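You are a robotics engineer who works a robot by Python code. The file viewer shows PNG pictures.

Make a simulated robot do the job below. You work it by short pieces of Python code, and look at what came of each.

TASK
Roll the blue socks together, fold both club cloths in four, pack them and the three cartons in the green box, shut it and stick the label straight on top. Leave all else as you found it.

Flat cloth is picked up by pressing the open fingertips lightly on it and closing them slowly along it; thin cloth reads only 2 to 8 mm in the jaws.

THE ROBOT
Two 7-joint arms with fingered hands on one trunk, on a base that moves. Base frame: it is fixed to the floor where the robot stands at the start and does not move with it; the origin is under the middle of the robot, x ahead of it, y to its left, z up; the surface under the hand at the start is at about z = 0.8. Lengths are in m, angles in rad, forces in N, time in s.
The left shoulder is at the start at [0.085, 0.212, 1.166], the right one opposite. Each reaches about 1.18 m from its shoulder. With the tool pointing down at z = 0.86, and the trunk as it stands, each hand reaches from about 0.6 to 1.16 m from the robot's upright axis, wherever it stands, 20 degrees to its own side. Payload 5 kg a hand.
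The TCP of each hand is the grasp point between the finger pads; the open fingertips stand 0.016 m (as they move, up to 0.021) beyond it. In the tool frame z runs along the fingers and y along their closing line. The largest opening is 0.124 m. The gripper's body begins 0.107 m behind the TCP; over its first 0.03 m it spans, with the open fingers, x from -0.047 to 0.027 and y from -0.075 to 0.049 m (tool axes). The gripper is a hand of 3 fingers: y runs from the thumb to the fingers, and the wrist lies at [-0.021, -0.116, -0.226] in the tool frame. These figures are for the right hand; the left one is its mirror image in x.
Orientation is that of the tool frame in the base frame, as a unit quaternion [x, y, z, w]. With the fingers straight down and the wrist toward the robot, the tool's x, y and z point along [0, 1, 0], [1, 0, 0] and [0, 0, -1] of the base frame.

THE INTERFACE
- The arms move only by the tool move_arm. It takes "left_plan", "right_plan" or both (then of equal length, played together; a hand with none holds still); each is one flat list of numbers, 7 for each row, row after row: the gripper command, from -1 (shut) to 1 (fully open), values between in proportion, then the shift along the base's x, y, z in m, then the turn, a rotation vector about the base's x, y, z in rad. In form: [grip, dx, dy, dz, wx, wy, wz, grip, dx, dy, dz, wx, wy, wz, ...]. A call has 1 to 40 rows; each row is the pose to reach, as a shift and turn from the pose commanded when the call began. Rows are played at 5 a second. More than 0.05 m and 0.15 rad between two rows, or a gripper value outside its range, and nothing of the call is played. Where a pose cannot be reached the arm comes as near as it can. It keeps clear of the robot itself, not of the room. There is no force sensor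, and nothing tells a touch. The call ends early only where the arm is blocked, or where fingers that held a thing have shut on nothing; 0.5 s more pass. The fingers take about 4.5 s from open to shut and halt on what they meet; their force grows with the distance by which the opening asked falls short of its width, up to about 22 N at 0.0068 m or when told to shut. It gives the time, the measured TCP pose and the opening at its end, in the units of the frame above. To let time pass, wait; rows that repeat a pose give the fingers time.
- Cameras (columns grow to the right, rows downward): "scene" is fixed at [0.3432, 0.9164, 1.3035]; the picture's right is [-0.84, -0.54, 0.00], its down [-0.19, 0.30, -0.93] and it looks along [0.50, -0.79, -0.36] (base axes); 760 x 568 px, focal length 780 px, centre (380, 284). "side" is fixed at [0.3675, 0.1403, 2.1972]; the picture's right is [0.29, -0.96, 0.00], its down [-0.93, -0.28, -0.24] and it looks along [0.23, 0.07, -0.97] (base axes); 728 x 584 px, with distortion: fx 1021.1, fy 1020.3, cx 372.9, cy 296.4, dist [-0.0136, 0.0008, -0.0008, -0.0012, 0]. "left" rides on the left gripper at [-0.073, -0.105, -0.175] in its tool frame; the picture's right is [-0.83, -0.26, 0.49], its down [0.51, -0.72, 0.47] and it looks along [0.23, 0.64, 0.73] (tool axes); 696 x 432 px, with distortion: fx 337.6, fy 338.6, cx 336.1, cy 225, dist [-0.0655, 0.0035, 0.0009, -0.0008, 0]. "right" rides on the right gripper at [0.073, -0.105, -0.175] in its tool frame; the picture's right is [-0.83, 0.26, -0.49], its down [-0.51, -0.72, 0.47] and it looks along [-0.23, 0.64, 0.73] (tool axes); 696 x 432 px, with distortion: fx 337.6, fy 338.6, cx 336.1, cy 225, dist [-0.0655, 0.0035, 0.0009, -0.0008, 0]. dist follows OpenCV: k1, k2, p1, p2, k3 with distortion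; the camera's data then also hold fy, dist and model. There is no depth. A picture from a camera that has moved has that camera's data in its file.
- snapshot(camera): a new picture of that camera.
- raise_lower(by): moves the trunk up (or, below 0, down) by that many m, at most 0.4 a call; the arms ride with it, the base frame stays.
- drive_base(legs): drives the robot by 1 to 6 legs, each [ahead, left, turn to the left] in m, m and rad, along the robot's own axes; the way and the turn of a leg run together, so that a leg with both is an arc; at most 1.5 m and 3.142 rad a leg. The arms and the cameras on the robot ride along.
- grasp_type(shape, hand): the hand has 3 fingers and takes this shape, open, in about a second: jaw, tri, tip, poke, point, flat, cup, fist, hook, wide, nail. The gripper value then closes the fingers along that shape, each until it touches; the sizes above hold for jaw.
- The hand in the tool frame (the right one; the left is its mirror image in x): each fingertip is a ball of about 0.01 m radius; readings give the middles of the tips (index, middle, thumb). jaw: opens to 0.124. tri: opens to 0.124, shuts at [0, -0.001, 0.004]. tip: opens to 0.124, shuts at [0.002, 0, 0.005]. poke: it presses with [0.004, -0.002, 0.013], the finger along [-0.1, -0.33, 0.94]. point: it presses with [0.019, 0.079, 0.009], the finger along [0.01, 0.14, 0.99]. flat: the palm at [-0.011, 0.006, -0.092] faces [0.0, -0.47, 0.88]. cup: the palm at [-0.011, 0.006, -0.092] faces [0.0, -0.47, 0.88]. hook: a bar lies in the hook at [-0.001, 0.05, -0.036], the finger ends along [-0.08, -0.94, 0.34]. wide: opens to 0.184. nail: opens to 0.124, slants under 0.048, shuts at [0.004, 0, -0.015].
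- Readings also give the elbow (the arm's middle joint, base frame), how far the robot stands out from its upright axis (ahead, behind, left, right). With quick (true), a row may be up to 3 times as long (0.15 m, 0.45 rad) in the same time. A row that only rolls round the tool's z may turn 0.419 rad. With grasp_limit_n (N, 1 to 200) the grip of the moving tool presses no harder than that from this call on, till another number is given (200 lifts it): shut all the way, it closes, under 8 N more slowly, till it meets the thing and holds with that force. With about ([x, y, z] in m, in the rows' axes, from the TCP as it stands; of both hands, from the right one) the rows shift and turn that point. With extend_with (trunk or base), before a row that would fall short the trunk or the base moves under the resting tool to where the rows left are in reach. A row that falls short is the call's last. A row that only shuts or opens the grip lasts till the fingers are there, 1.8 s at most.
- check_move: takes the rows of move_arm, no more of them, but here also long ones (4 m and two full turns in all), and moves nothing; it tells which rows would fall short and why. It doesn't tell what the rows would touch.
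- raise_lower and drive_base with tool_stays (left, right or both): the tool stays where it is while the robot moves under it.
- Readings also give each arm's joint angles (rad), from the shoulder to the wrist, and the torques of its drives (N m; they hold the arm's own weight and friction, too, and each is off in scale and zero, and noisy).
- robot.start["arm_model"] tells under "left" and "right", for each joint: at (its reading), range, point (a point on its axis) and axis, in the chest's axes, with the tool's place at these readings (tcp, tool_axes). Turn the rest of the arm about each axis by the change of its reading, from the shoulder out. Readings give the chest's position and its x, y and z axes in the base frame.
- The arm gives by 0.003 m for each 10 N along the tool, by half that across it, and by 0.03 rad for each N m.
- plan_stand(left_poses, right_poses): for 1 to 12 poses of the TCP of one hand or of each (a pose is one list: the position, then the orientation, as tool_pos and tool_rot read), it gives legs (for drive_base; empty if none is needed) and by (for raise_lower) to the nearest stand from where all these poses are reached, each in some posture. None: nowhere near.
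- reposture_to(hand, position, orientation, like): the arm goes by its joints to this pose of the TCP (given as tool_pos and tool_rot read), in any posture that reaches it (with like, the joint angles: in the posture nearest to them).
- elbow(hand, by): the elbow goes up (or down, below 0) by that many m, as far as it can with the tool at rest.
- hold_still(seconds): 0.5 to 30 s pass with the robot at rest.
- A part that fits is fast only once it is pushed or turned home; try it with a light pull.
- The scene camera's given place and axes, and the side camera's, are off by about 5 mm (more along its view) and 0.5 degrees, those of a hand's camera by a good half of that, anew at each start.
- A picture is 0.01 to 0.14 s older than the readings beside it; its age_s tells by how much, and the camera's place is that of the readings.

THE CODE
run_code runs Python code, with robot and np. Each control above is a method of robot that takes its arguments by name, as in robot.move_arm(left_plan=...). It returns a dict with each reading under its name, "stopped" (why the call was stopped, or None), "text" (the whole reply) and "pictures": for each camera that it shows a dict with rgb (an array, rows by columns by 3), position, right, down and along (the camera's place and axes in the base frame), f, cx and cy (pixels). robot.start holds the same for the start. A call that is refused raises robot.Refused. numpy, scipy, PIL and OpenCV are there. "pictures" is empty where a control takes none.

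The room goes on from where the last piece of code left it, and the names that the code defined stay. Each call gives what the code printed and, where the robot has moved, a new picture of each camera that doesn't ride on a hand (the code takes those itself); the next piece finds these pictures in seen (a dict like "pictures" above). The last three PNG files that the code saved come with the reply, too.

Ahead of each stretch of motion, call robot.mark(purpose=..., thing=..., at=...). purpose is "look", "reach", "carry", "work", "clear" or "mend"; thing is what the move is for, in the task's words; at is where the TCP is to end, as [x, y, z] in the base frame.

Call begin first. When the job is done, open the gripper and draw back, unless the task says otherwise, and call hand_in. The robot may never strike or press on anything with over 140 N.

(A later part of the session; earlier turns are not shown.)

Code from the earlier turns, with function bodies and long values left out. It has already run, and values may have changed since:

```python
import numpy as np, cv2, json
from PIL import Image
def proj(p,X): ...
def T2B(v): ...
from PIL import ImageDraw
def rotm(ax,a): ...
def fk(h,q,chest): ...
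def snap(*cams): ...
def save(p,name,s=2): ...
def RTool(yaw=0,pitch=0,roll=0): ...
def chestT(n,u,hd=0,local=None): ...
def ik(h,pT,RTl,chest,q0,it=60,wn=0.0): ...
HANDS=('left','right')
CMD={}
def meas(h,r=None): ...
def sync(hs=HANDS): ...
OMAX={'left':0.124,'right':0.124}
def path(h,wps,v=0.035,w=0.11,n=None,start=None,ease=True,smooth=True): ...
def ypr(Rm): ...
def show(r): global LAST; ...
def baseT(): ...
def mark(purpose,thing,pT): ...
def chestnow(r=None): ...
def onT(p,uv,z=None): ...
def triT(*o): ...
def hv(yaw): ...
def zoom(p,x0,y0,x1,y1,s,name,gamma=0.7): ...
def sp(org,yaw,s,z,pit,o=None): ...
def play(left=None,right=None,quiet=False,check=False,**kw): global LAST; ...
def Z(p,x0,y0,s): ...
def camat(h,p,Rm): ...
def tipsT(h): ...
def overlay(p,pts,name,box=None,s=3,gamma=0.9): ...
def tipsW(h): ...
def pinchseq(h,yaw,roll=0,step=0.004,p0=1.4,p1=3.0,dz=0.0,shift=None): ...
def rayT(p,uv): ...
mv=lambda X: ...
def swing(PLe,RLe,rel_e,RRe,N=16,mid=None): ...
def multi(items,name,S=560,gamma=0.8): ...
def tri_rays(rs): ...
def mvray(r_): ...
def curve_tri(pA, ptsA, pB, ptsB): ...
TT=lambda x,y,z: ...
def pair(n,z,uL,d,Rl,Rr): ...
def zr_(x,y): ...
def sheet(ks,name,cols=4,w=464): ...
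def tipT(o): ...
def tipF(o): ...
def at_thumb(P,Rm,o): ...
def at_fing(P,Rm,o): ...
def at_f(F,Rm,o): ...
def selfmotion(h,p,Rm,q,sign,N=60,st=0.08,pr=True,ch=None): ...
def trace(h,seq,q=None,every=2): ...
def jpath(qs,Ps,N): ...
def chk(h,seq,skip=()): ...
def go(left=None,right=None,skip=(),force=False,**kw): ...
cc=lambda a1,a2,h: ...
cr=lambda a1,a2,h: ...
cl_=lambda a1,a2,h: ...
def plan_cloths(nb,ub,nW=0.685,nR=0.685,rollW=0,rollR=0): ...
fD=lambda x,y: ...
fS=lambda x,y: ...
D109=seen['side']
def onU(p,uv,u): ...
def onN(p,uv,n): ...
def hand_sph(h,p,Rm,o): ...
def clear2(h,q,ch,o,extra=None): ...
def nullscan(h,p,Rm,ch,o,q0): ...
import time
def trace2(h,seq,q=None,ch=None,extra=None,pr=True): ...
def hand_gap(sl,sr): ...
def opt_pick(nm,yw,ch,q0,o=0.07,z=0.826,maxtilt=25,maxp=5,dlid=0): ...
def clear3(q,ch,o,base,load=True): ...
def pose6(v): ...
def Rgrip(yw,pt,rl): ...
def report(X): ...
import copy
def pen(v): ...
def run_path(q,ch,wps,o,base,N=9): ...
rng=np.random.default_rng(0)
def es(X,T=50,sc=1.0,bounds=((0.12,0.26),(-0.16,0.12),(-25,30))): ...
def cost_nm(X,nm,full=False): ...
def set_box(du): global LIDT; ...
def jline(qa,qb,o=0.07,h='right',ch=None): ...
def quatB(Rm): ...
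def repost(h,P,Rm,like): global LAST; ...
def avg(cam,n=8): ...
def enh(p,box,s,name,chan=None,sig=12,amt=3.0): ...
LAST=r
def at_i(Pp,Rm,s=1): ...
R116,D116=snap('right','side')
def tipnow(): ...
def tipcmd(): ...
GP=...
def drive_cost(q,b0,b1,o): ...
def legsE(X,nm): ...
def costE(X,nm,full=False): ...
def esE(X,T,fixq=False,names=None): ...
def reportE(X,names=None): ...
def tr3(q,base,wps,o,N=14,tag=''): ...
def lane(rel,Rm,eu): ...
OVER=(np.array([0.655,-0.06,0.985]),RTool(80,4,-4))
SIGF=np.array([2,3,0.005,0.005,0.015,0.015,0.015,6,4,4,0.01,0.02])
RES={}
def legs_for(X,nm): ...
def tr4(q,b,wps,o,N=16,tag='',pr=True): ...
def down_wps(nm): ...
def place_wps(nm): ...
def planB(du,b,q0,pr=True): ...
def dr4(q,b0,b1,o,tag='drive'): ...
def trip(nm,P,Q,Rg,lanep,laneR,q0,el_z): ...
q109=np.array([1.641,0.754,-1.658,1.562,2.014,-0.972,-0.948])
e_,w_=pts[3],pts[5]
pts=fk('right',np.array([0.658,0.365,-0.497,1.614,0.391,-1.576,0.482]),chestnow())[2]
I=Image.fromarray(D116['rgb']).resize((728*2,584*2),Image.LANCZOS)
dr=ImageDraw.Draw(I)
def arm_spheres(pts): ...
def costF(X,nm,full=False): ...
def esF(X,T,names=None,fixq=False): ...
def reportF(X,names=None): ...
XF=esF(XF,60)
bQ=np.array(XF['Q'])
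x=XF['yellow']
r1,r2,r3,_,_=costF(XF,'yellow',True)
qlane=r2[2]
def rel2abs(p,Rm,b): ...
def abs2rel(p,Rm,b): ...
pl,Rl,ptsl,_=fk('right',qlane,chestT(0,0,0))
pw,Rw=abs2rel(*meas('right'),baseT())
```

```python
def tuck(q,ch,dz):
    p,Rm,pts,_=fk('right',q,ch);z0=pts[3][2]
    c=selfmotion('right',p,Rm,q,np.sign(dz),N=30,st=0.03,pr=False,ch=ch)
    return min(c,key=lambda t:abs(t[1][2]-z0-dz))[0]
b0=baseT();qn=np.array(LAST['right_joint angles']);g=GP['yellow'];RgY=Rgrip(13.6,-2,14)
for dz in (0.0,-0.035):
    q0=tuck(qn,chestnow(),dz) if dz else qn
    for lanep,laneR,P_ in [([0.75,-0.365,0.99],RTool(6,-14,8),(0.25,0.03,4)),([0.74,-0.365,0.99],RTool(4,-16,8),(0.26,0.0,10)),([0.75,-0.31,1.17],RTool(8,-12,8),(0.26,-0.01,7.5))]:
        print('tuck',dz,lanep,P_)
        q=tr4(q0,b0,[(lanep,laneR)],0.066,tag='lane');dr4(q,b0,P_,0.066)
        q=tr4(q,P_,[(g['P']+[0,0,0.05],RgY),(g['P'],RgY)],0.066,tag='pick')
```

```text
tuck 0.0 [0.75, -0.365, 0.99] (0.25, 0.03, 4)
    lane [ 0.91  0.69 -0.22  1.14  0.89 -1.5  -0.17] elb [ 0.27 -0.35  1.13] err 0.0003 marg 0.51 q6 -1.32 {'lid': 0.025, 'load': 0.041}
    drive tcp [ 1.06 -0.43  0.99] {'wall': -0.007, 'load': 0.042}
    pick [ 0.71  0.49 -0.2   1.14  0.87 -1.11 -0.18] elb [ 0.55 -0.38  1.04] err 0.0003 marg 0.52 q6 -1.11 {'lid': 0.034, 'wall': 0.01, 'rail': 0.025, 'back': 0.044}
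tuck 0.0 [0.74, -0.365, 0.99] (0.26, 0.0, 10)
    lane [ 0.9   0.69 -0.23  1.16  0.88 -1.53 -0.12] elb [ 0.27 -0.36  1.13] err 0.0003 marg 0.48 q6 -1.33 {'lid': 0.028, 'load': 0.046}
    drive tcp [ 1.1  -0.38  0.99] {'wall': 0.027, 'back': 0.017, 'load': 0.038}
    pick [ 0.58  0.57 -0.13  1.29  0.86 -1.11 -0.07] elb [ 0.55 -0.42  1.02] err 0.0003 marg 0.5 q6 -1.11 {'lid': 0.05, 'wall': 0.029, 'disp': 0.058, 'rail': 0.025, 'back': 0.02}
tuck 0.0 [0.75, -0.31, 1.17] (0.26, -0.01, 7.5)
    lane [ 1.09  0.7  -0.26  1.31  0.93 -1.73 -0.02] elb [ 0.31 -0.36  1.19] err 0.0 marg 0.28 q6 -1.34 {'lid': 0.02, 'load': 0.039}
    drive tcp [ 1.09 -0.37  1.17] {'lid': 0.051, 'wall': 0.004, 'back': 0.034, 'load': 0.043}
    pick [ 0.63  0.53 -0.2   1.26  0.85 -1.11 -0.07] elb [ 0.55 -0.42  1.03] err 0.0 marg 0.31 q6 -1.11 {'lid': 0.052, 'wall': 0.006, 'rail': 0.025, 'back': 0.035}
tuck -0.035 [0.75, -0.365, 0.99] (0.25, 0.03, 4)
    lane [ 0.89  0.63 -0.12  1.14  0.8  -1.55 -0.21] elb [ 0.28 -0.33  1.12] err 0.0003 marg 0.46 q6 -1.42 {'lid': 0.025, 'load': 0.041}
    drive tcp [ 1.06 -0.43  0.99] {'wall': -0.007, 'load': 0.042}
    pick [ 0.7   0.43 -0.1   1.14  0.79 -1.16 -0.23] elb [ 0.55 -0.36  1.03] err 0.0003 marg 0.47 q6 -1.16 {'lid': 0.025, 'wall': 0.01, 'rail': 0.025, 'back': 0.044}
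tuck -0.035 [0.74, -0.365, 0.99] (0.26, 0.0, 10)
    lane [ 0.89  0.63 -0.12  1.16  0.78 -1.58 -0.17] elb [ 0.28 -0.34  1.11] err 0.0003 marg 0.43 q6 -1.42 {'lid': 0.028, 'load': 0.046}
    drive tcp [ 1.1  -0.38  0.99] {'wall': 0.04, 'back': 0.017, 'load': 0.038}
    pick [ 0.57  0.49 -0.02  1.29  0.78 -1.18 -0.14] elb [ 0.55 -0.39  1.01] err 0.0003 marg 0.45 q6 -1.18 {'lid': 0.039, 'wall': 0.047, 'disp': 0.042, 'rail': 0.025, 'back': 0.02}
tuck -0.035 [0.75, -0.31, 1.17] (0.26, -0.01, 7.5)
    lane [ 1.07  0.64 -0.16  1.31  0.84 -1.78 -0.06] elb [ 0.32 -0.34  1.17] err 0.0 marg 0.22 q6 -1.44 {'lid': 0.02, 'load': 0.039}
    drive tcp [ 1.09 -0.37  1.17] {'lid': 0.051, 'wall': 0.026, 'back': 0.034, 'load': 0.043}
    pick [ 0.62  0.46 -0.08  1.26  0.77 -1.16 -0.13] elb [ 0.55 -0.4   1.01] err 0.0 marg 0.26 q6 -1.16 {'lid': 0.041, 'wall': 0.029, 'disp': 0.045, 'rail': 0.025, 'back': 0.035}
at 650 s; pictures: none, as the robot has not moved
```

```python
def drive_to(b,**kw):
    global LAST
    b0=baseT();th=np.radians(b[2]-b0[2]);d=rotm([0,0,1],-np.radians(b0[2])-th/2)@np.r_[np.array(b[:2])-b0[:2],0]
    if abs(th)>1e-6: d=d*(th/2)/np.sin(th/2)
    r=robot.drive_base(legs=[[float(d[0]),float(d[1]),float(th)]],**kw);LAST=r;sync();show(r);print('base',np.round(baseT(),4))
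    if r['stopped']: print(r['text'][-600:])
    return r
def go2(left=None,right=None,minc=0.008,skip=('table',),o=None,**kw):
    for h,s in (('left',left),('right',right)):
        if not s: continue
        t=trace2(h,[(a,b,c if o is None else o) for a,b,c in s])
        bad=[k for k,v in t['worst'].items() if v<minc and k not in skip]
        if bad or t['err']>0.002 or t['margin']<0.08 or t['q6']>-0.12: raise RuntimeError('path not safe: nothing played '+str(bad))
    r=play(left=left,right=right,**kw)
    bad=[l for l in r['text'].split('\n') if 'out of reach' in l or 'short by' in l]
    if bad or r['stopped']:
        print(bad);gg={h:CMD[h][2] for h in HANDS};sync()
        for h in HANDS: CMD[h][2]=gg[h]
    return r
PY=(0.245,0.018,10.0)
q=tr4(qn,b0,[([0.655,-0.34,1.005],RTool(11,-2,3)),([0.74,-0.365,0.99],RTool(4,-16,8))],0.07,tag='lane');dr4(q,b0,PY,0.07)
q=tr4(q,PY,[(g['P']+[0,0,0.05],RgY),(g['P'],RgY)],0.07,tag='pick')
mark('reach','yellow carton',g['P'])
r=robot.grasp_type(shape='jaw',hand='right');LAST=r;CMD['right'][2]=0.124;print(OMAX)
sr=path('right',[([0.655,-0.34,1.005],RTool(11,-2,3),0.07),([0.74,-0.365,0.99],RTool(4,-16,8),0.07)],v=0.025,w=0.07)
r=go2(right=sr)
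print(r['stands out'])
```

```text
lane [ 0.9   0.69 -0.23  1.16  0.88 -1.53 -0.12] elb [ 0.27 -0.36  1.13] err 0.0002 marg 0.48 q6 -1.32 {'lid': 0.052, 'load': 0.046}
    drive tcp [ 1.09 -0.36  0.99] {'wall': 0.045, 'back': 0.031, 'load': 0.036}
    pick [ 0.62  0.57 -0.13  1.21  0.88 -1.11 -0.13] elb [ 0.55 -0.4   1.03] err 0.0003 marg 0.5 q6 -1.11 {'lid': 0.042, 'wall': 0.047, 'rail': 0.024, 'back': 0.032}
{'left': 0.124, 'right': 0.124}
  right q [ 0.9   0.7  -0.23  1.16  0.88 -1.53 -0.12] elbow [ 0.27 -0.36  1.13] err 0.0 margin 0.48 q6max -1.32 {'lid': 0.052, 'wall': 0.067}
stopped: None clock 653.6
left [0.4702 0.5011 1.0198] ypr [-45.1   5.3  -0.1] err mm [ 0.2  1.1 -0.2] open 0.06 elbow [0.033 0.847 1.356] 
   q [0.976, 1.548, -1.171, 2.183, 1.513, -0.579, -0.22] tq [16.02, 16.32, 9.77, 1.87, 0.47, 2.16, -0.18]
right [ 0.7399 -0.3651  0.9903] ypr [  3.7 -16.4   8. ] err mm [-0.1 -0.1  0.3] open 0.0696 elbow [ 0.27  -0.356  1.131] 
   q [0.904, 0.696, -0.234, 1.154, 0.881, -1.532, -0.119] tq [36.84, 20.88, 7.6, 15.75, 0.31, 0.25, -0.76]
[0.86, 0.26, 0.77, 0.65]
at 654 s; pictures: scene, side
```

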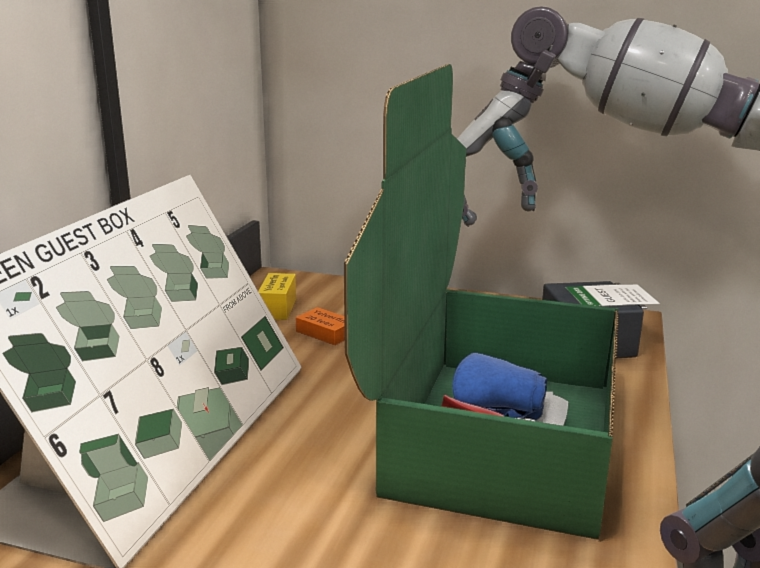

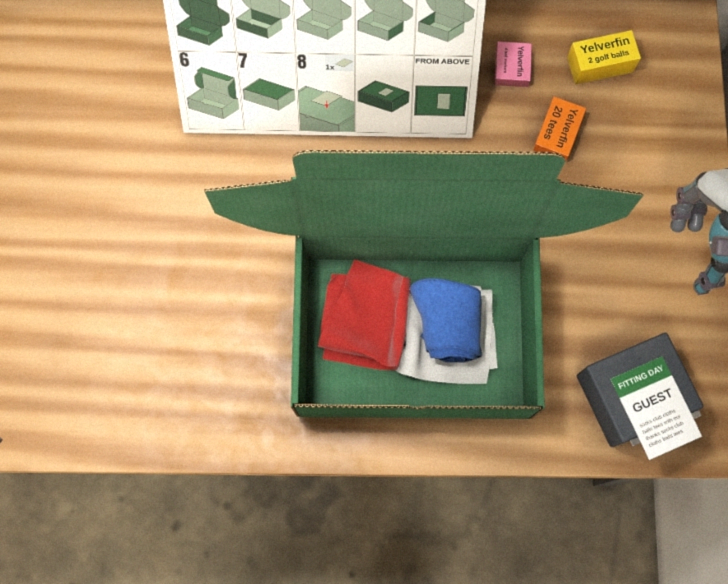

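```python
pts=fk('right',np.array(LAST['right_joint angles']),chestnow())[2]
print([ (np.round(c,3).tolist(),r_) for c,r_ in arm_spheres(pts)[:10]])
R130=snap('right');save(R130,'a.png',1.6)
```

```text
[([0.696, -0.424, 1.234], 0.064), ([0.648, -0.416, 1.223], 0.048), ([0.6, -0.408, 1.211], 0.062), ([0.561, -0.402, 1.202], 0.074), ([0.523, -0.396, 1.192], 0.076), ([0.494, -0.392, 1.185], 0.068), ([0.437, -0.382, 1.171], 0.047), ([0.379, -0.373, 1.157], 0.05), ([0.321, -0.364, 1.143], 0.056), ([0.27, -0.356, 1.131], 0.075)]
at 654 s; pictures: a.png
```

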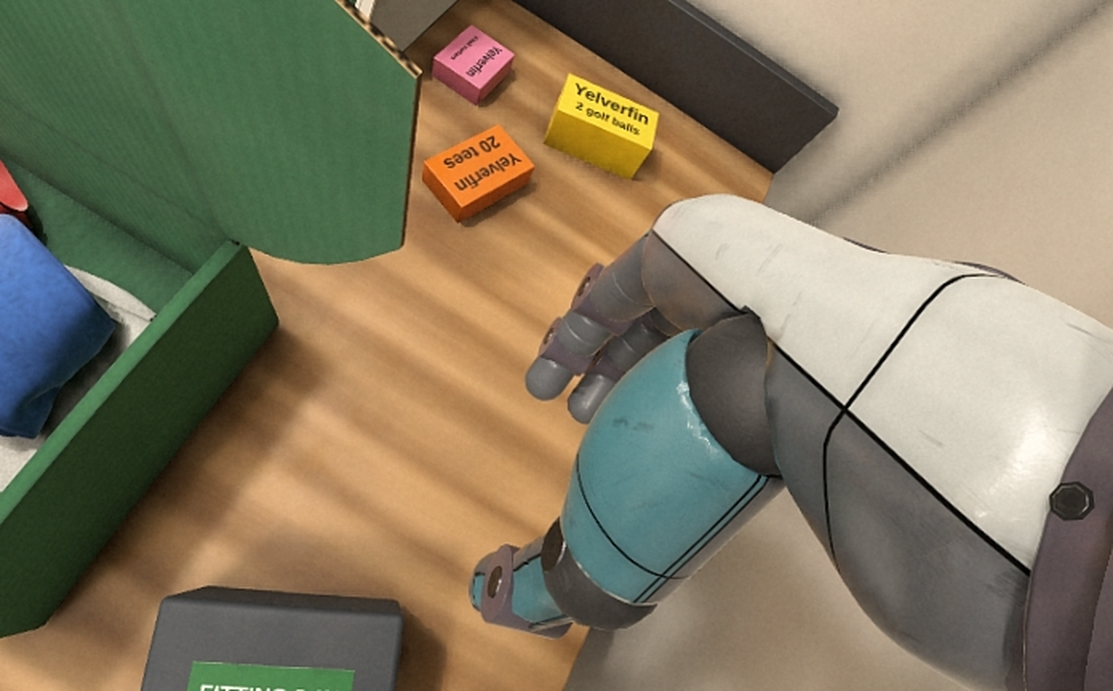

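```python
PY=(0.238,0.019,10.0)
dr4(np.array(LAST['right_joint angles']),baseT(),PY,0.07)
r=drive_to(PY);print(r['stands out'])
R131=snap('right');save(R131,'a.png',1.6)
```

```text
drive tcp [ 1.08 -0.36  0.99] {'wall': 0.046, 'back': 0.038, 'load': 0.037}
stopped: None clock 656.2
left [0.6585 0.4481 1.0204] ypr [-34.8   5.3   0. ] err mm [0. 0. 0.] open 0.06 elbow [0.167 0.709 1.356] 
   q [0.976, 1.548, -1.171, 2.183, 1.513, -0.579, -0.22] tq [14.93, 16.69, 8.57, 1.43, 0.37, 2.13, -0.22]
right [ 1.0792 -0.3558  0.9907] ypr [ 14.1 -16.2   7.9] err mm [0. 0. 0.] open 0.0699 elbow [ 0.615 -0.431  1.13 ] 
   q [0.901, 0.696, -0.232, 1.159, 0.88, -1.529, -0.119] tq [36.97, 20.62, 7.64, 14.76, 0.35, 0.31, -0.77]
base [ 0.2363  0.0199 10.1888]
[0.85, 0.26, 0.77, 0.65]
at 656 s; pictures: scene, side, a.png
```

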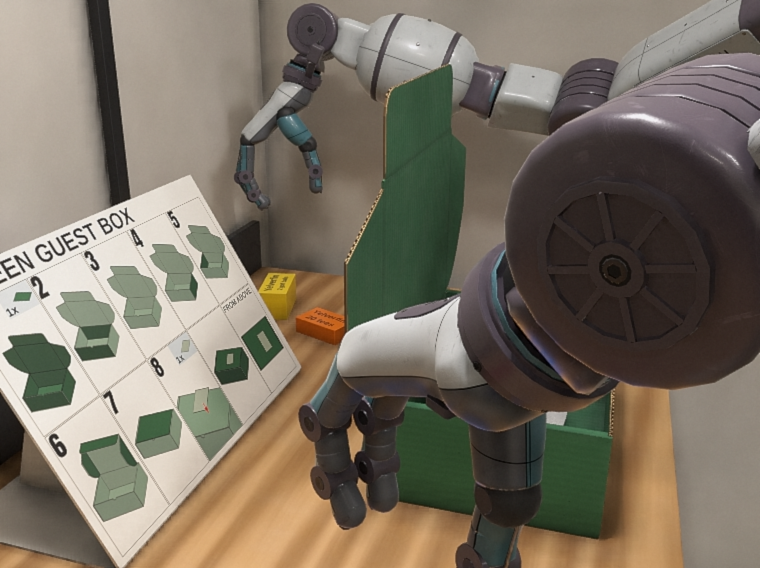

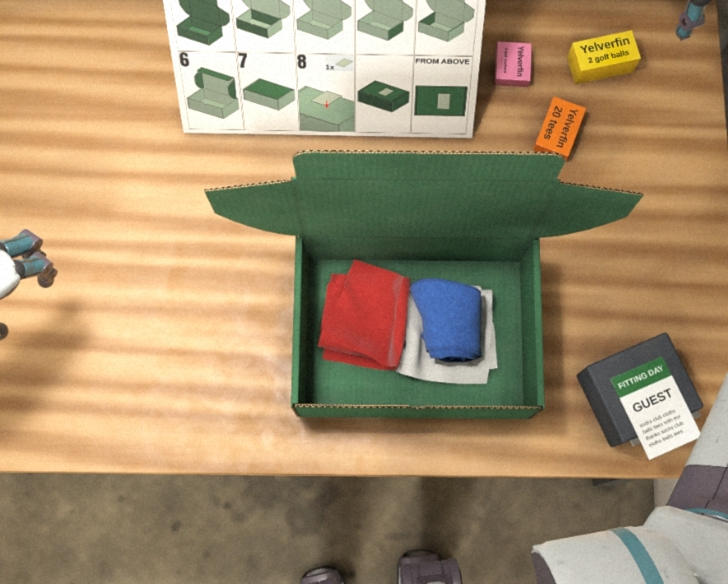

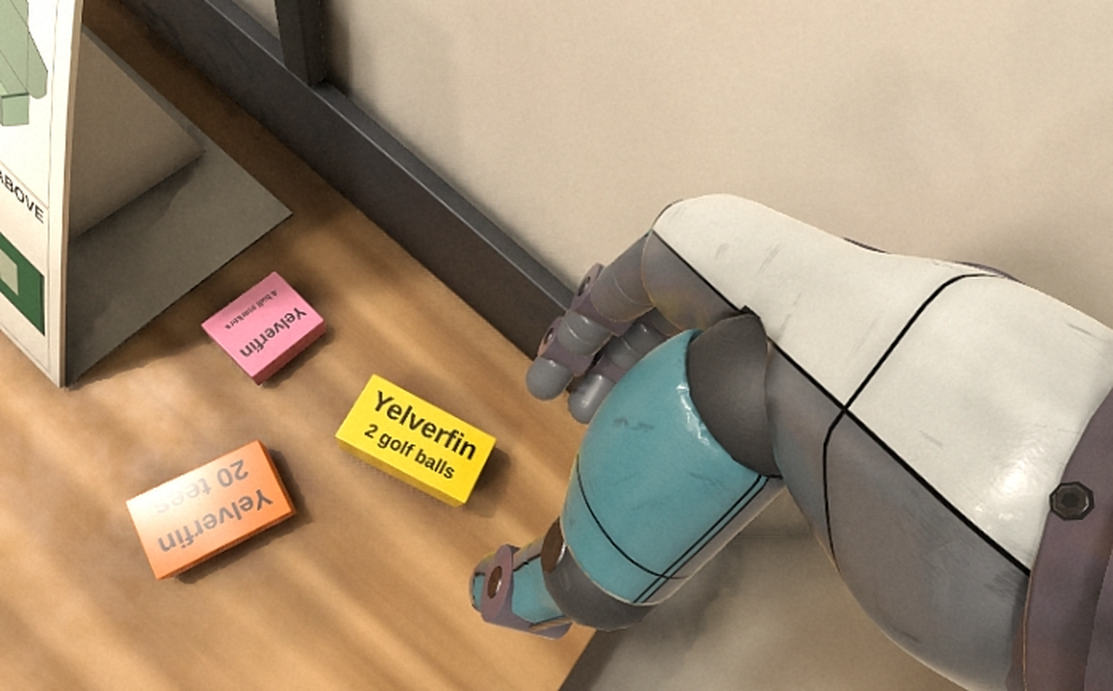

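```python
obs={'yellow':([(570,75),(658,111),(650,148),(556,110)],[(373,375),(496,437),(464,503),(336,437)]),
'orange':([(500,125),(535,166),(463,208),(424,164)],[(258,441),(297,513),(158,578),(126,502)]),
'pink':([(472,26),(514,50),(477,90),(433,63)],[(274,272),(325,322),(254,380),(201,324)])}
f16=lambda a:(np.array(a)+0.5)/1.6-0.5
CT={}
for nm,(A,B) in obs.items():
    Pts=np.array([triT((R130,f16(a)),(R131,f16(b)))[0] for a,b in zip(A,B)]);z=Pts[:,2].mean()
    Q_=np.array([onT(R131,f16(b),z) for b in B]);c=Q_.mean(0)
    e1=(Q_[1]-Q_[0]+Q_[2]-Q_[3])/2;e2=(Q_[0]-Q_[3]+Q_[1]-Q_[2])/2
    CT[nm]=c;print(nm,np.round(Pts[:,2],4),'c',np.round(c,4),'across',round(np.linalg.norm(e1),4),round(np.degrees(np.arctan2(-e1[1],-e1[0])),1),'along',round(np.linalg.norm(e2),4),round(np.degrees(np.arctan2(e2[1],e2[0])),1))
print('board corner',onT(R131,f16((62,386)),0.806),'base plate far corner',onT(R131,f16((293,214)),0.806),'rail',onT(R131,f16((530,362)),0.806),onT(R131,f16((200,65)),0.806))
```

```text
yellow [0.8587 0.8608 0.8594 0.8555] c [ 1.0822 -0.3017  0.8586] across 0.0871 104.1 along 0.0452 14.1
orange [0.8367 0.8345 0.8329 0.8317] c [ 0.9754 -0.2371  0.834 ] across 0.0494 70.6 along 0.079 -22.2
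pink [0.8348 0.8393 0.8301 0.8266] c [ 1.0765 -0.1724  0.8327] across 0.0511 86.5 along 0.0585 -2.9
board corner [ 0.9645 -0.1048  0.806 ] base plate far corner [ 1.1577 -0.1082  0.806 ] rail [ 1.1951 -0.3231  0.806 ] [1.2022 0.0489 0.806 ]
at 656 s; pictures: none, as the robot has not moved
```

```python
PYg=np.r_[CT['yellow'][:2]+0.013*hv(104.1)[:2],0.841];RgY=Rgrip(14.1,-1,13)
mark('reach','yellow carton',PYg)
sr=path('right',[(PYg+[0,-0.008,0.05],RgY,0.07),(PYg,RgY,0.07)],v=0.02,w=0.08)
r=go2(right=sr,quiet=True)
R132=snap('right');zoom(R132,220,130,520,400,3,'a.png',0.8)
r=go2(right=[(PYg,RgY,0.0)],grasp_limit_n=12)
R133=snap('right');zoom(R133,220,130,520,400,3,'b.png',0.8);print(tipsW('right'))
```

```text
right q [ 0.62  0.58 -0.13  1.21  0.89 -1.1  -0.15] elbow [ 0.55 -0.4   1.04] err 0.0003 margin 0.51 q6max -1.1 {'lid': 0.042, 'wall': 0.05, 'rail': 0.025, 'back': 0.037, 'table': 0.068}
  right q [ 0.62  0.58 -0.13  1.21  0.89 -1.1  -0.14] elbow [ 0.55 -0.4   1.04] err 0.0 margin 0.91 q6max -1.1 {'lid': 0.043, 'rail': 0.043, 'back': 0.063, 'table': 0.067}
stopped: None clock 660.7
left [0.6586 0.448  1.0202] ypr [-34.8   5.3   0. ] err mm [ 0.1 -0.  -0.2] open 0.06 elbow [0.167 0.709 1.356] 
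   q [0.976, 1.548, -1.171, 2.183, 1.513, -0.579, -0.22] tq [16.39, 17.14, 9.37, 1.38, 0.41, 1.99, -0.14]
right [ 1.079  -0.2888  0.8406] ypr [13.7 -1.2 13.3] err mm [-0.   0.3 -0.4] open 0.0396 elbow [ 0.546 -0.401  1.036] 
   q [0.625, 0.583, -0.126, 1.21, 0.89, -1.1, -0.143] tq [33.39, 20.95, 6.84, 17.46, 0.66, 0.67, -0.68]
[array([ 1.1037, -0.2725,  0.8375]), array([ 1.1105, -0.2946,  0.8324]), array([ 1.046 , -0.2955,  0.8379])]
at 661 s; pictures: scene, side, a.png, b.png
```

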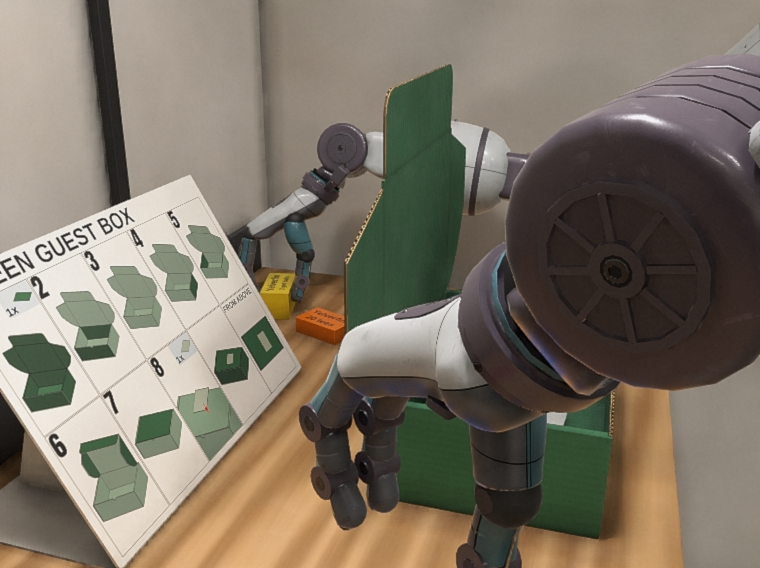

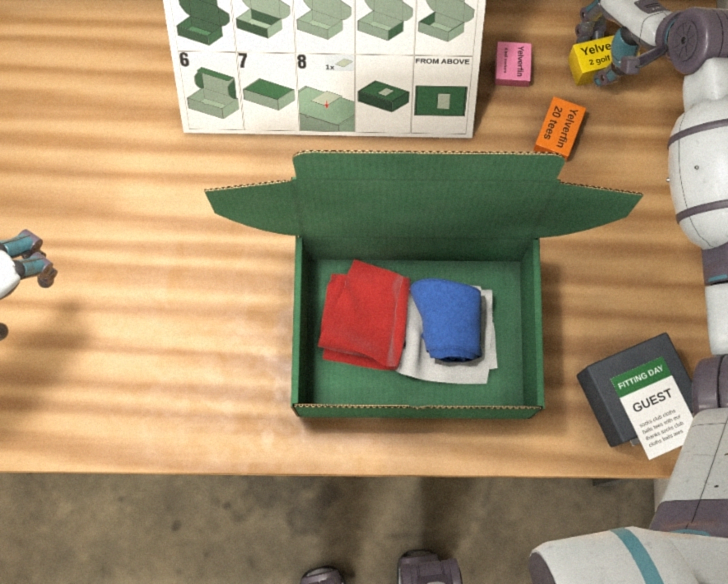

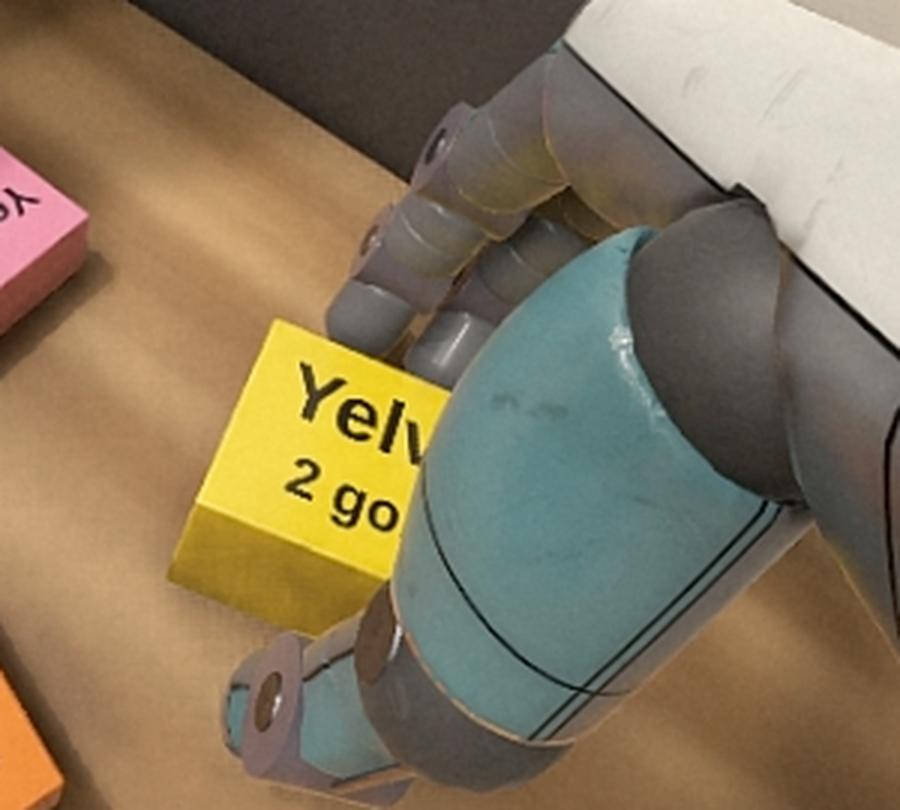

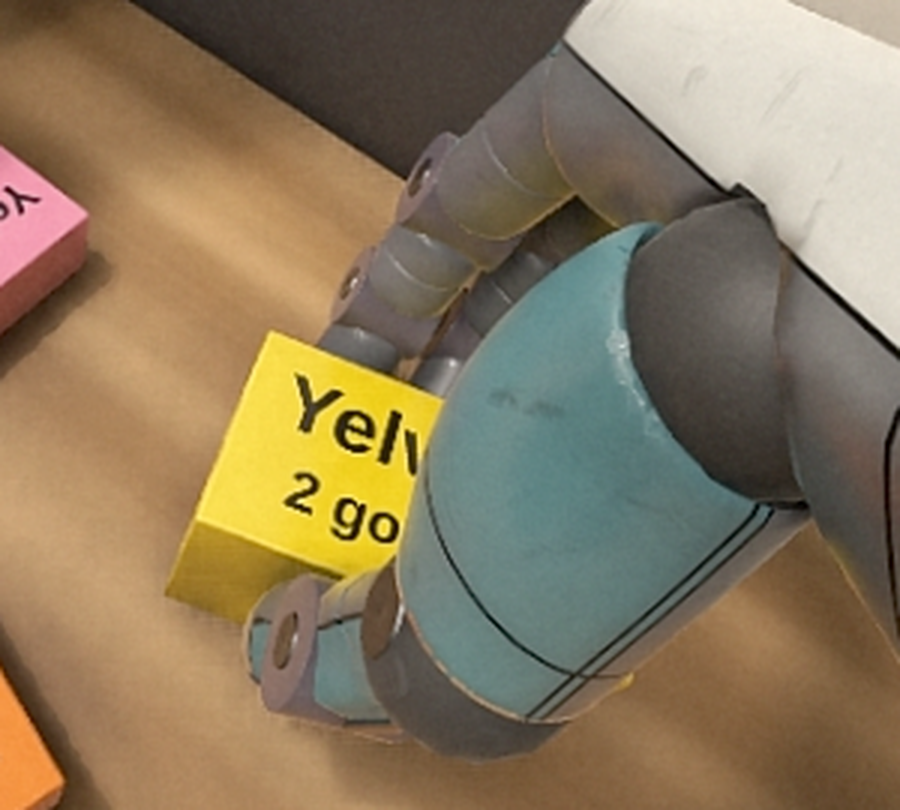

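```python
GP['orange'].update(P=np.r_[CT['orange'][:2],0.829],yw=69);GP['pink'].update(P=np.r_[CT['pink'][:2],0.828],yw=86.8)
qn=np.array(LAST['right_joint angles']);b0=baseT()
for lanep,laneR,Q in [([1.07,-0.35,0.975],RTool(16,-14,8),(-0.17,0.02,10.19)),([1.05,-0.35,0.975],RTool(16,-8,8),(-0.15,0.02,10.19))]:
    q=tr4(qn,b0,[(PYg+[0,-0.005,0.05],RgY),(lanep,laneR)],0.045,tag='lift');dr4(q,b0,Q,0.045)
    q=tr4(q,Q,[OVER],0.045,tag='over');qo=q
    Rp=Rgrip(90,0,-5);tr4(q,Q,[([0.682,0.02,0.92],Rp),([0.685,0.014,0.855],Rp)],0.06,tag='place')
XG=copy.deepcopy(XF);XG['Q']=np.array(Q);XG['q']=qo
for nm in ('orange','pink'): XG[nm][5]+=0.0;XG[nm][11]+=0.02
XG=esF(XG,40,names=['orange','pink'],fixq=True);reportF(XG,['orange','pink'])
```

```text
lift [ 0.84  0.7  -0.21  1.21  0.9  -1.49 -0.13] elb [ 0.6  -0.44  1.12] err 0.0002 marg 0.52 q6 -1.11 {'lid': 0.045, 'wall': 0.042, 'rail': 0.032, 'back': 0.05}
    drive tcp [ 0.66 -0.35  0.98] {'lid': 0.038, 'wall': 0.042, 'back': 0.053, 'load': 0.03}
    over [ 0.91  0.46 -0.38  1.28  1.19 -1.45 -0.99] elb [ 0.23 -0.33  1.09] err 0.0003 marg 0.53 q6 -1.44 {'lid': 0.035, 'wall': 0.046, 'bR': 0.045}
    place [ 1.    0.28 -0.5   0.86  1.14 -1.33 -1.32] elb [ 0.26 -0.23  1.1 ] err 0.0003 marg 0.56 q6 -1.33 {'lid': 0.024, 'bL': 0.029, 'load': 0.034}
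    lift [ 0.71  0.73 -0.14  1.36  0.92 -1.41 -0.09] elb [ 0.56 -0.46  1.09] err 0.0001 marg 0.6 q6 -1.11 {'lid': 0.045, 'wall': 0.021, 'rail': 0.031, 'back': 0.051}
    drive tcp [ 0.66 -0.35  0.98] {'lid': 0.038, 'wall': 0.021, 'load': 0.031}
    over [ 0.87  0.49 -0.38  1.36  1.2  -1.44 -0.94] elb [ 0.24 -0.34  1.08] err 0.0003 marg 0.57 q6 -1.39 {'lid': 0.037, 'wall': 0.025, 'bR': 0.047}
    place [ 0.95  0.31 -0.51  0.97  1.15 -1.33 -1.26] elb [ 0.27 -0.25  1.08] err 0.0003 marg 0.57 q6 -1.33 {'lid': 0.024, 'bL': 0.029, 'load': 0.034}
2159 {'orange': 4.5, 'pink': 8.7} 1.8
Q [-0.15  0.02 10.19] [ 0.87  0.49 -0.38  1.36  1.2  -1.44 -0.94] elbow [ 0.24 -0.34  1.08]
orange [4.59, 11.57, 0.02, 0.02, 0.69, -0.37, 0.99, 12.37, 37.4, 2.27, 0.21, 0.02] 0.53 2.51
     out 0.0 [ 0.33  0.51  0.27  1.62  0.88 -0.69 -0.37] {'lid': 0.05, 'wall': 0.05}
     drv 0.05 [ 0.33  0.51  0.27  1.62  0.88 -0.69 -0.37] {'lid': 0.048}
     pick 0.1 [ 0.73  0.61 -0.29  1.04  1.4  -1.42 -1.11] {'lid': 0.048, 'wall': 0.047}
pink [6.0, -2.5, 0.03, -0.0, 0.67, -0.36, 0.98, -20.43, 6.75, 10.61, 0.27, 0.02] 0.55 3.65
     out 0.1 [ 0.48  0.59  0.07  1.67  0.34 -1.29  0.58] {'lid': 0.048, 'wall': 0.048}
     drv 0.07 [ 0.48  0.59  0.07  1.67  0.34 -1.29  0.58] {'lid': 0.047}
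     pick 3.18 [ 0.83  0.55 -0.42  0.99  1.41 -1.36 -1.43] {'lid': 0.039, 'board': 0.038, 'wall': 0.045, 'disp': 0.049, 'rail': 0.048}
at 661 s; pictures: none, as the robot has not moved
```

```python
import inspect
print(XG)
print(GP)
print(CT)
print(OVER)
print(CMD['right'][0],ypr(CMD['right'][1]),CMD['right'][2])
print(baseT())
```

```text
{'Q': array([-0.15,  0.02, 10.19]), 'q': array([ 0.8728,  0.4905, -0.383 ,  1.3552,  1.2045, -1.4417, -0.9446]), 'yellow': array([ -3.    ,  14.7401,  -0.0047,   0.0012,   0.6485,  -0.3521,   0.9752,  17.4612, -18.6044,   9.151 ,   0.2566,  -0.0074]), 'orange': array([ 4.5877, 11.5728,  0.0198,  0.017 ,  0.6904, -0.367 ,  0.9934, 12.3743, 37.3987,  2.2683,  0.2076,  0.0208]), 'pink': array([  6.    ,  -2.5015,   0.0256,  -0.0001,   0.668 ,  -0.3619,   0.9816, -20.4331,   6.7501,  10.6132,   0.27  ,   0.0182])}
{'yellow': {'P': array([ 1.0795, -0.2854,  0.833 ]), 'yw': 13.6, 'o': 0.066, 'pt': (-3, 10), 'rl': (-5, 15), 'place': [0.69, 0.014, 0.855], 'prl': -9}, 'orange': {'P': array([ 0.9754, -0.2371,  0.829 ]), 'yw': 69, 'o': 0.068, 'pt': (-4, 5), 'rl': (-5, 16), 'place': [0.635, 0.025, 0.845], 'prl': 0}, 'pink': {'P': array([ 1.0765, -0.1724,  0.828 ]), 'yw': 86.8, 'o': 0.066, 'pt': (-3, 6), 'rl': (-10, 8), 'place': [0.64, 0.025, 0.868], 'prl': 0}}
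{'yellow': array([ 1.0822, -0.3017,  0.8586]), 'orange': array([ 0.9754, -0.2371,  0.834 ]), 'pink': array([ 1.0765, -0.1724,  0.8327])}
(array([ 0.655, -0.06 ,  0.985]), array([[-0.9824,  0.1684,  0.0806],
       [ 0.1732,  0.9833,  0.0566],
       [-0.0698,  0.0696, -0.9951]]))
[ 1.079 -0.289  0.841] [13.9 -1.  13. ] 0.0
[ 0.2363  0.0199 10.1888]
at 661 s; pictures: none, as the robot has not moved
```

```python
R140=snap('right');D140=snap('side');S140=snap('scene')
save(R140,'a.png',1.5);save(D140,'b.png',1.5);save(S140,'c.png',1.3)
```

```text
at 661 s; pictures: a.png, b.png, c.png
```

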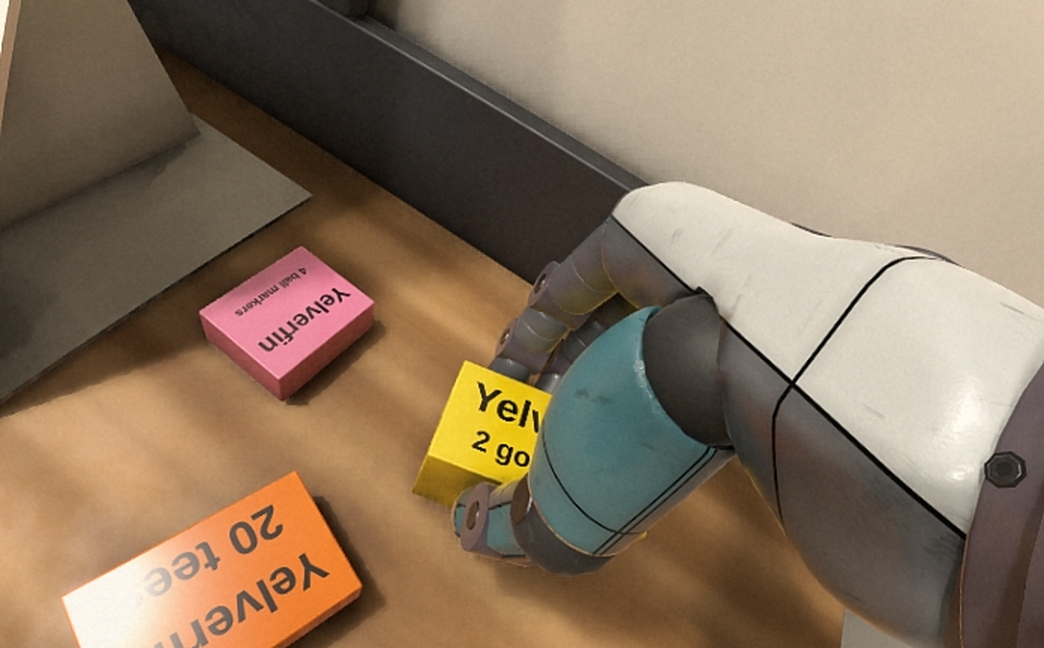

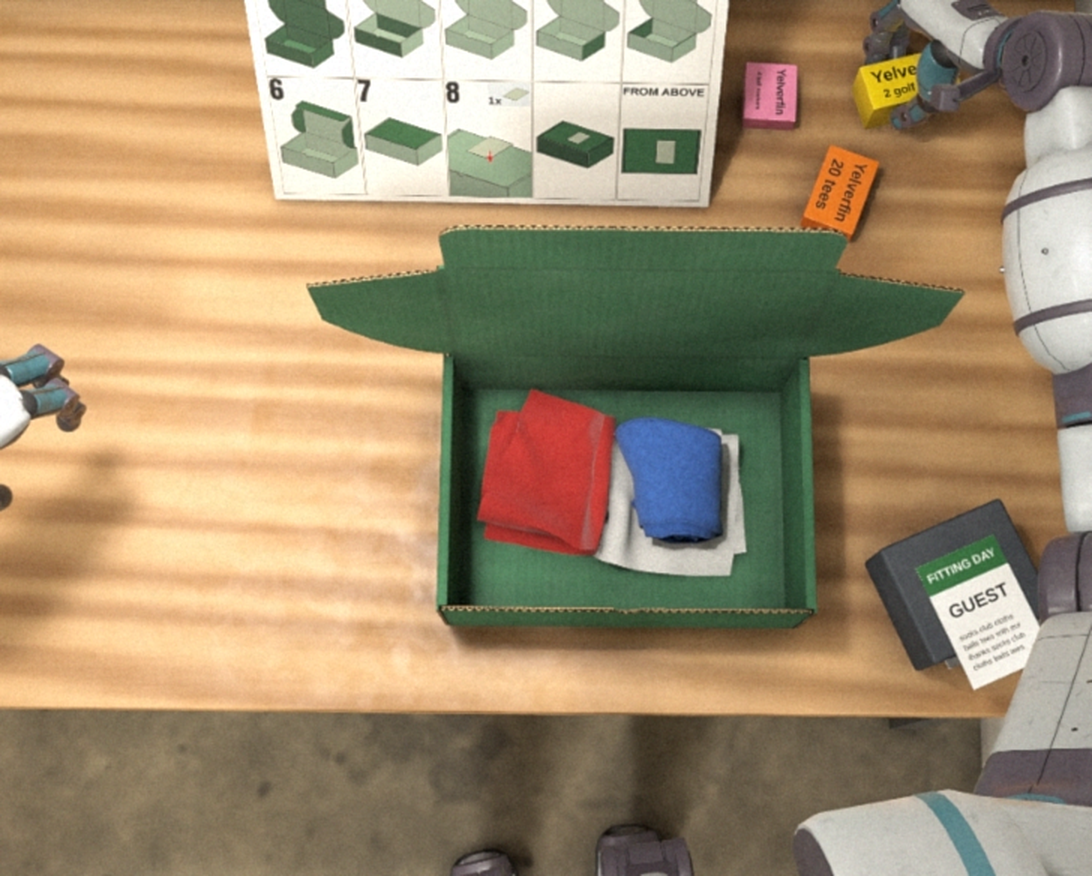

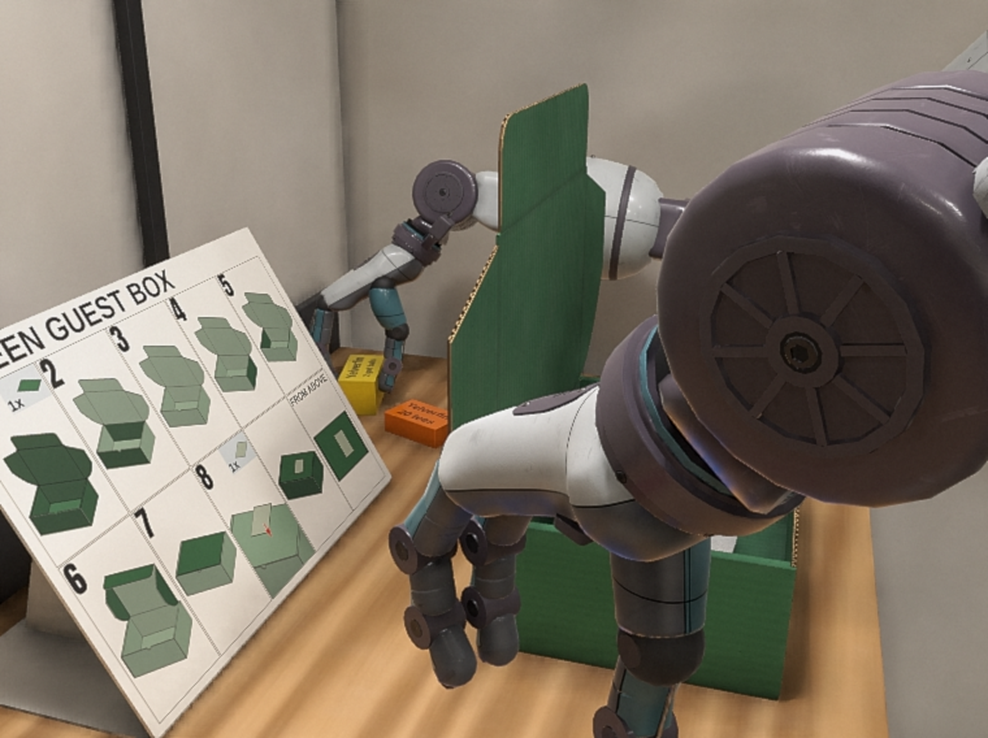

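```python
q=np.array(LAST['right_joint angles']);b=baseT();print(q,b)
LANEY=([1.07,-0.35,0.975],RTool(16,-14,8))
q1=tr4(q,b,[(PYg+np.array([0,-0.005,0.05]),RgY),LANEY],0.04,tag='lift')
Q=(-0.17,0.02,10.19)
dr4(q1,b,Q,0.04)
q2=tr4(q1,Q,[OVER],0.04,tag='over')
q3=tr4(q2,Q,[([0.682,0.02,0.92],Rgrip(88,0,-5)),([0.685,0.014,0.855],Rgrip(90,0,-5))],0.04,tag='place')
print(fk('right',q1,chestT(*Q))[0])
# carton in tool frame
print(RgY.T@(CT['yellow']-PYg))
```

```text
[ 0.625  0.583 -0.126  1.21   0.89  -1.1   -0.143] [ 0.2363  0.0199 10.1888]
    lift [ 0.84  0.7  -0.21  1.21  0.9  -1.49 -0.13] elb [ 0.6  -0.44  1.12] err 0.0002 marg 0.52 q6 -1.11 {'lid': 0.045, 'wall': 0.042, 'rail': 0.033, 'back': 0.051}
    drive tcp [ 0.66 -0.35  0.98] {'lid': 0.039, 'wall': 0.042, 'back': 0.055, 'load': 0.03}
    over [ 0.91  0.46 -0.38  1.28  1.19 -1.45 -0.99] elb [ 0.23 -0.33  1.09] err 0.0003 marg 0.53 q6 -1.44 {'lid': 0.036, 'wall': 0.046, 'bR': 0.045}
    place [ 1.    0.28 -0.5   0.86  1.14 -1.33 -1.32] elb [ 0.26 -0.23  1.1 ] err 0.0003 marg 0.56 q6 -1.33 {'lid': 0.024, 'bL': 0.034, 'load': 0.034}
[ 0.6636 -0.3499  0.9751]
[-0.0087 -0.0003 -0.0201]
at 661 s; pictures: none, as the robot has not moved
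```

```python
mark('carry','yellow carton',[0.685,0.014,0.855])
seq=path('right',[(PYg+np.array([0,-0.005,0.05]),RgY,0.0),(LANEY[0],LANEY[1],0.0)],v=0.03,w=0.09)
r=go2(right=seq,o=0.04)
print(r['right_opening'])
R141=snap('right');save(R141,'a.png',1.5)
```

```text
right q [ 0.84  0.71 -0.21  1.21  0.9  -1.49 -0.13] elbow [ 0.6  -0.44  1.12] err 0.0003 margin 0.52 q6max -1.12 {'lid': 0.045, 'wall': 0.042, 'rail': 0.033, 'back': 0.051}
stopped: None clock 662.7
left [0.6586 0.4478 1.0194] ypr [-34.8   5.3   0. ] err mm [ 0.  -0.2 -1. ] open 0.06 elbow [0.167 0.709 1.356] 
   q [0.976, 1.548, -1.173, 2.183, 1.513, -0.579, -0.22] tq [17.11, 16.32, 9.74, 1.98, 0.44, 2.16, -0.24]
right [ 1.0698 -0.3495  0.9741] ypr [ 16.1 -14.1   8. ] err mm [-0.2  0.5 -0.9] open 0.0387 elbow [ 0.599 -0.438  1.115] 
   q [0.84, 0.703, -0.213, 1.211, 0.902, -1.489, -0.133] tq [37.37, 22.42, 8.05, 15.78, 0.4, 0.22, -0.65]
0.0387
at 663 s; pictures: scene, side, a.png
```

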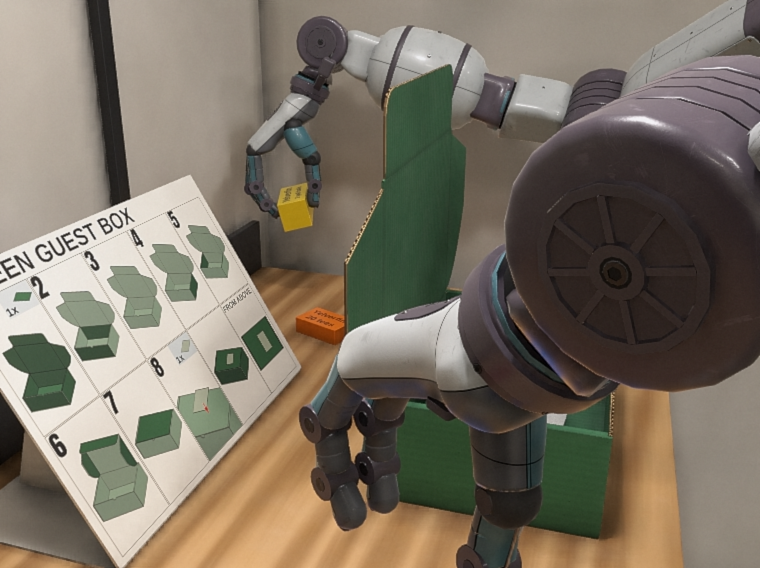

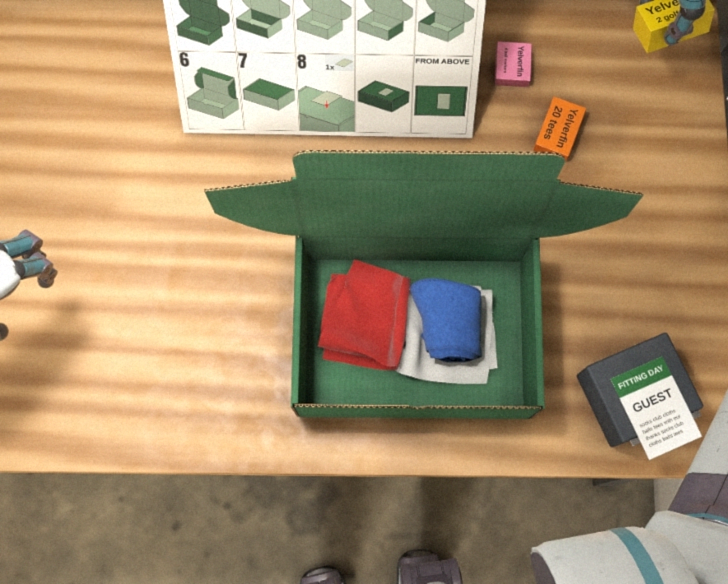

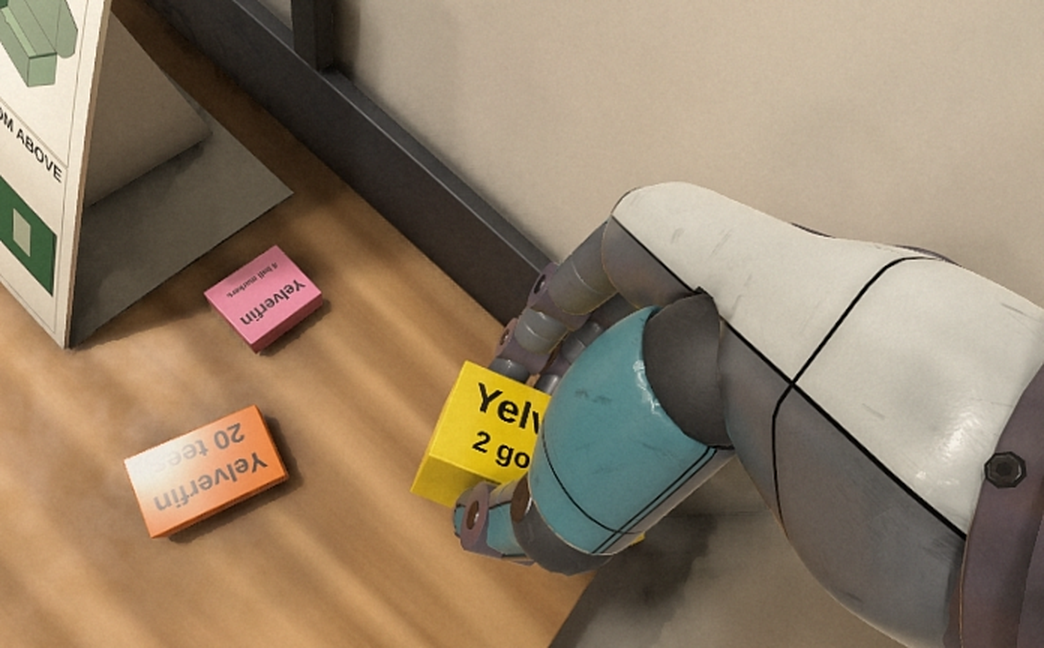

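```python
r=drive_to(Q)
R142=snap('right');save(R142,'a.png',1.5)
```

```text
stopped: None clock 665.8
left [0.253  0.4486 1.0198] ypr [-35.    5.2   0. ] err mm [0. 0. 0.] open 0.06 elbow [-0.239  0.71   1.356] 
   q [0.976, 1.548, -1.173, 2.183, 1.513, -0.579, -0.22] tq [17.12, 17.23, 8.85, 1.82, 0.56, 2.03, -0.09]
right [ 0.663  -0.3497  0.9743] ypr [ 16.  -14.1   8. ] err mm [0. 0. 0.] open 0.0393 elbow [ 0.192 -0.437  1.115] 
   q [0.84, 0.703, -0.215, 1.211, 0.902, -1.489, -0.133] tq [36.8, 21.21, 8.38, 15.68, 0.39, 0.37, -0.65]
base [-0.171   0.0226 10.1315]
at 666 s; pictures: scene, side, a.png
```

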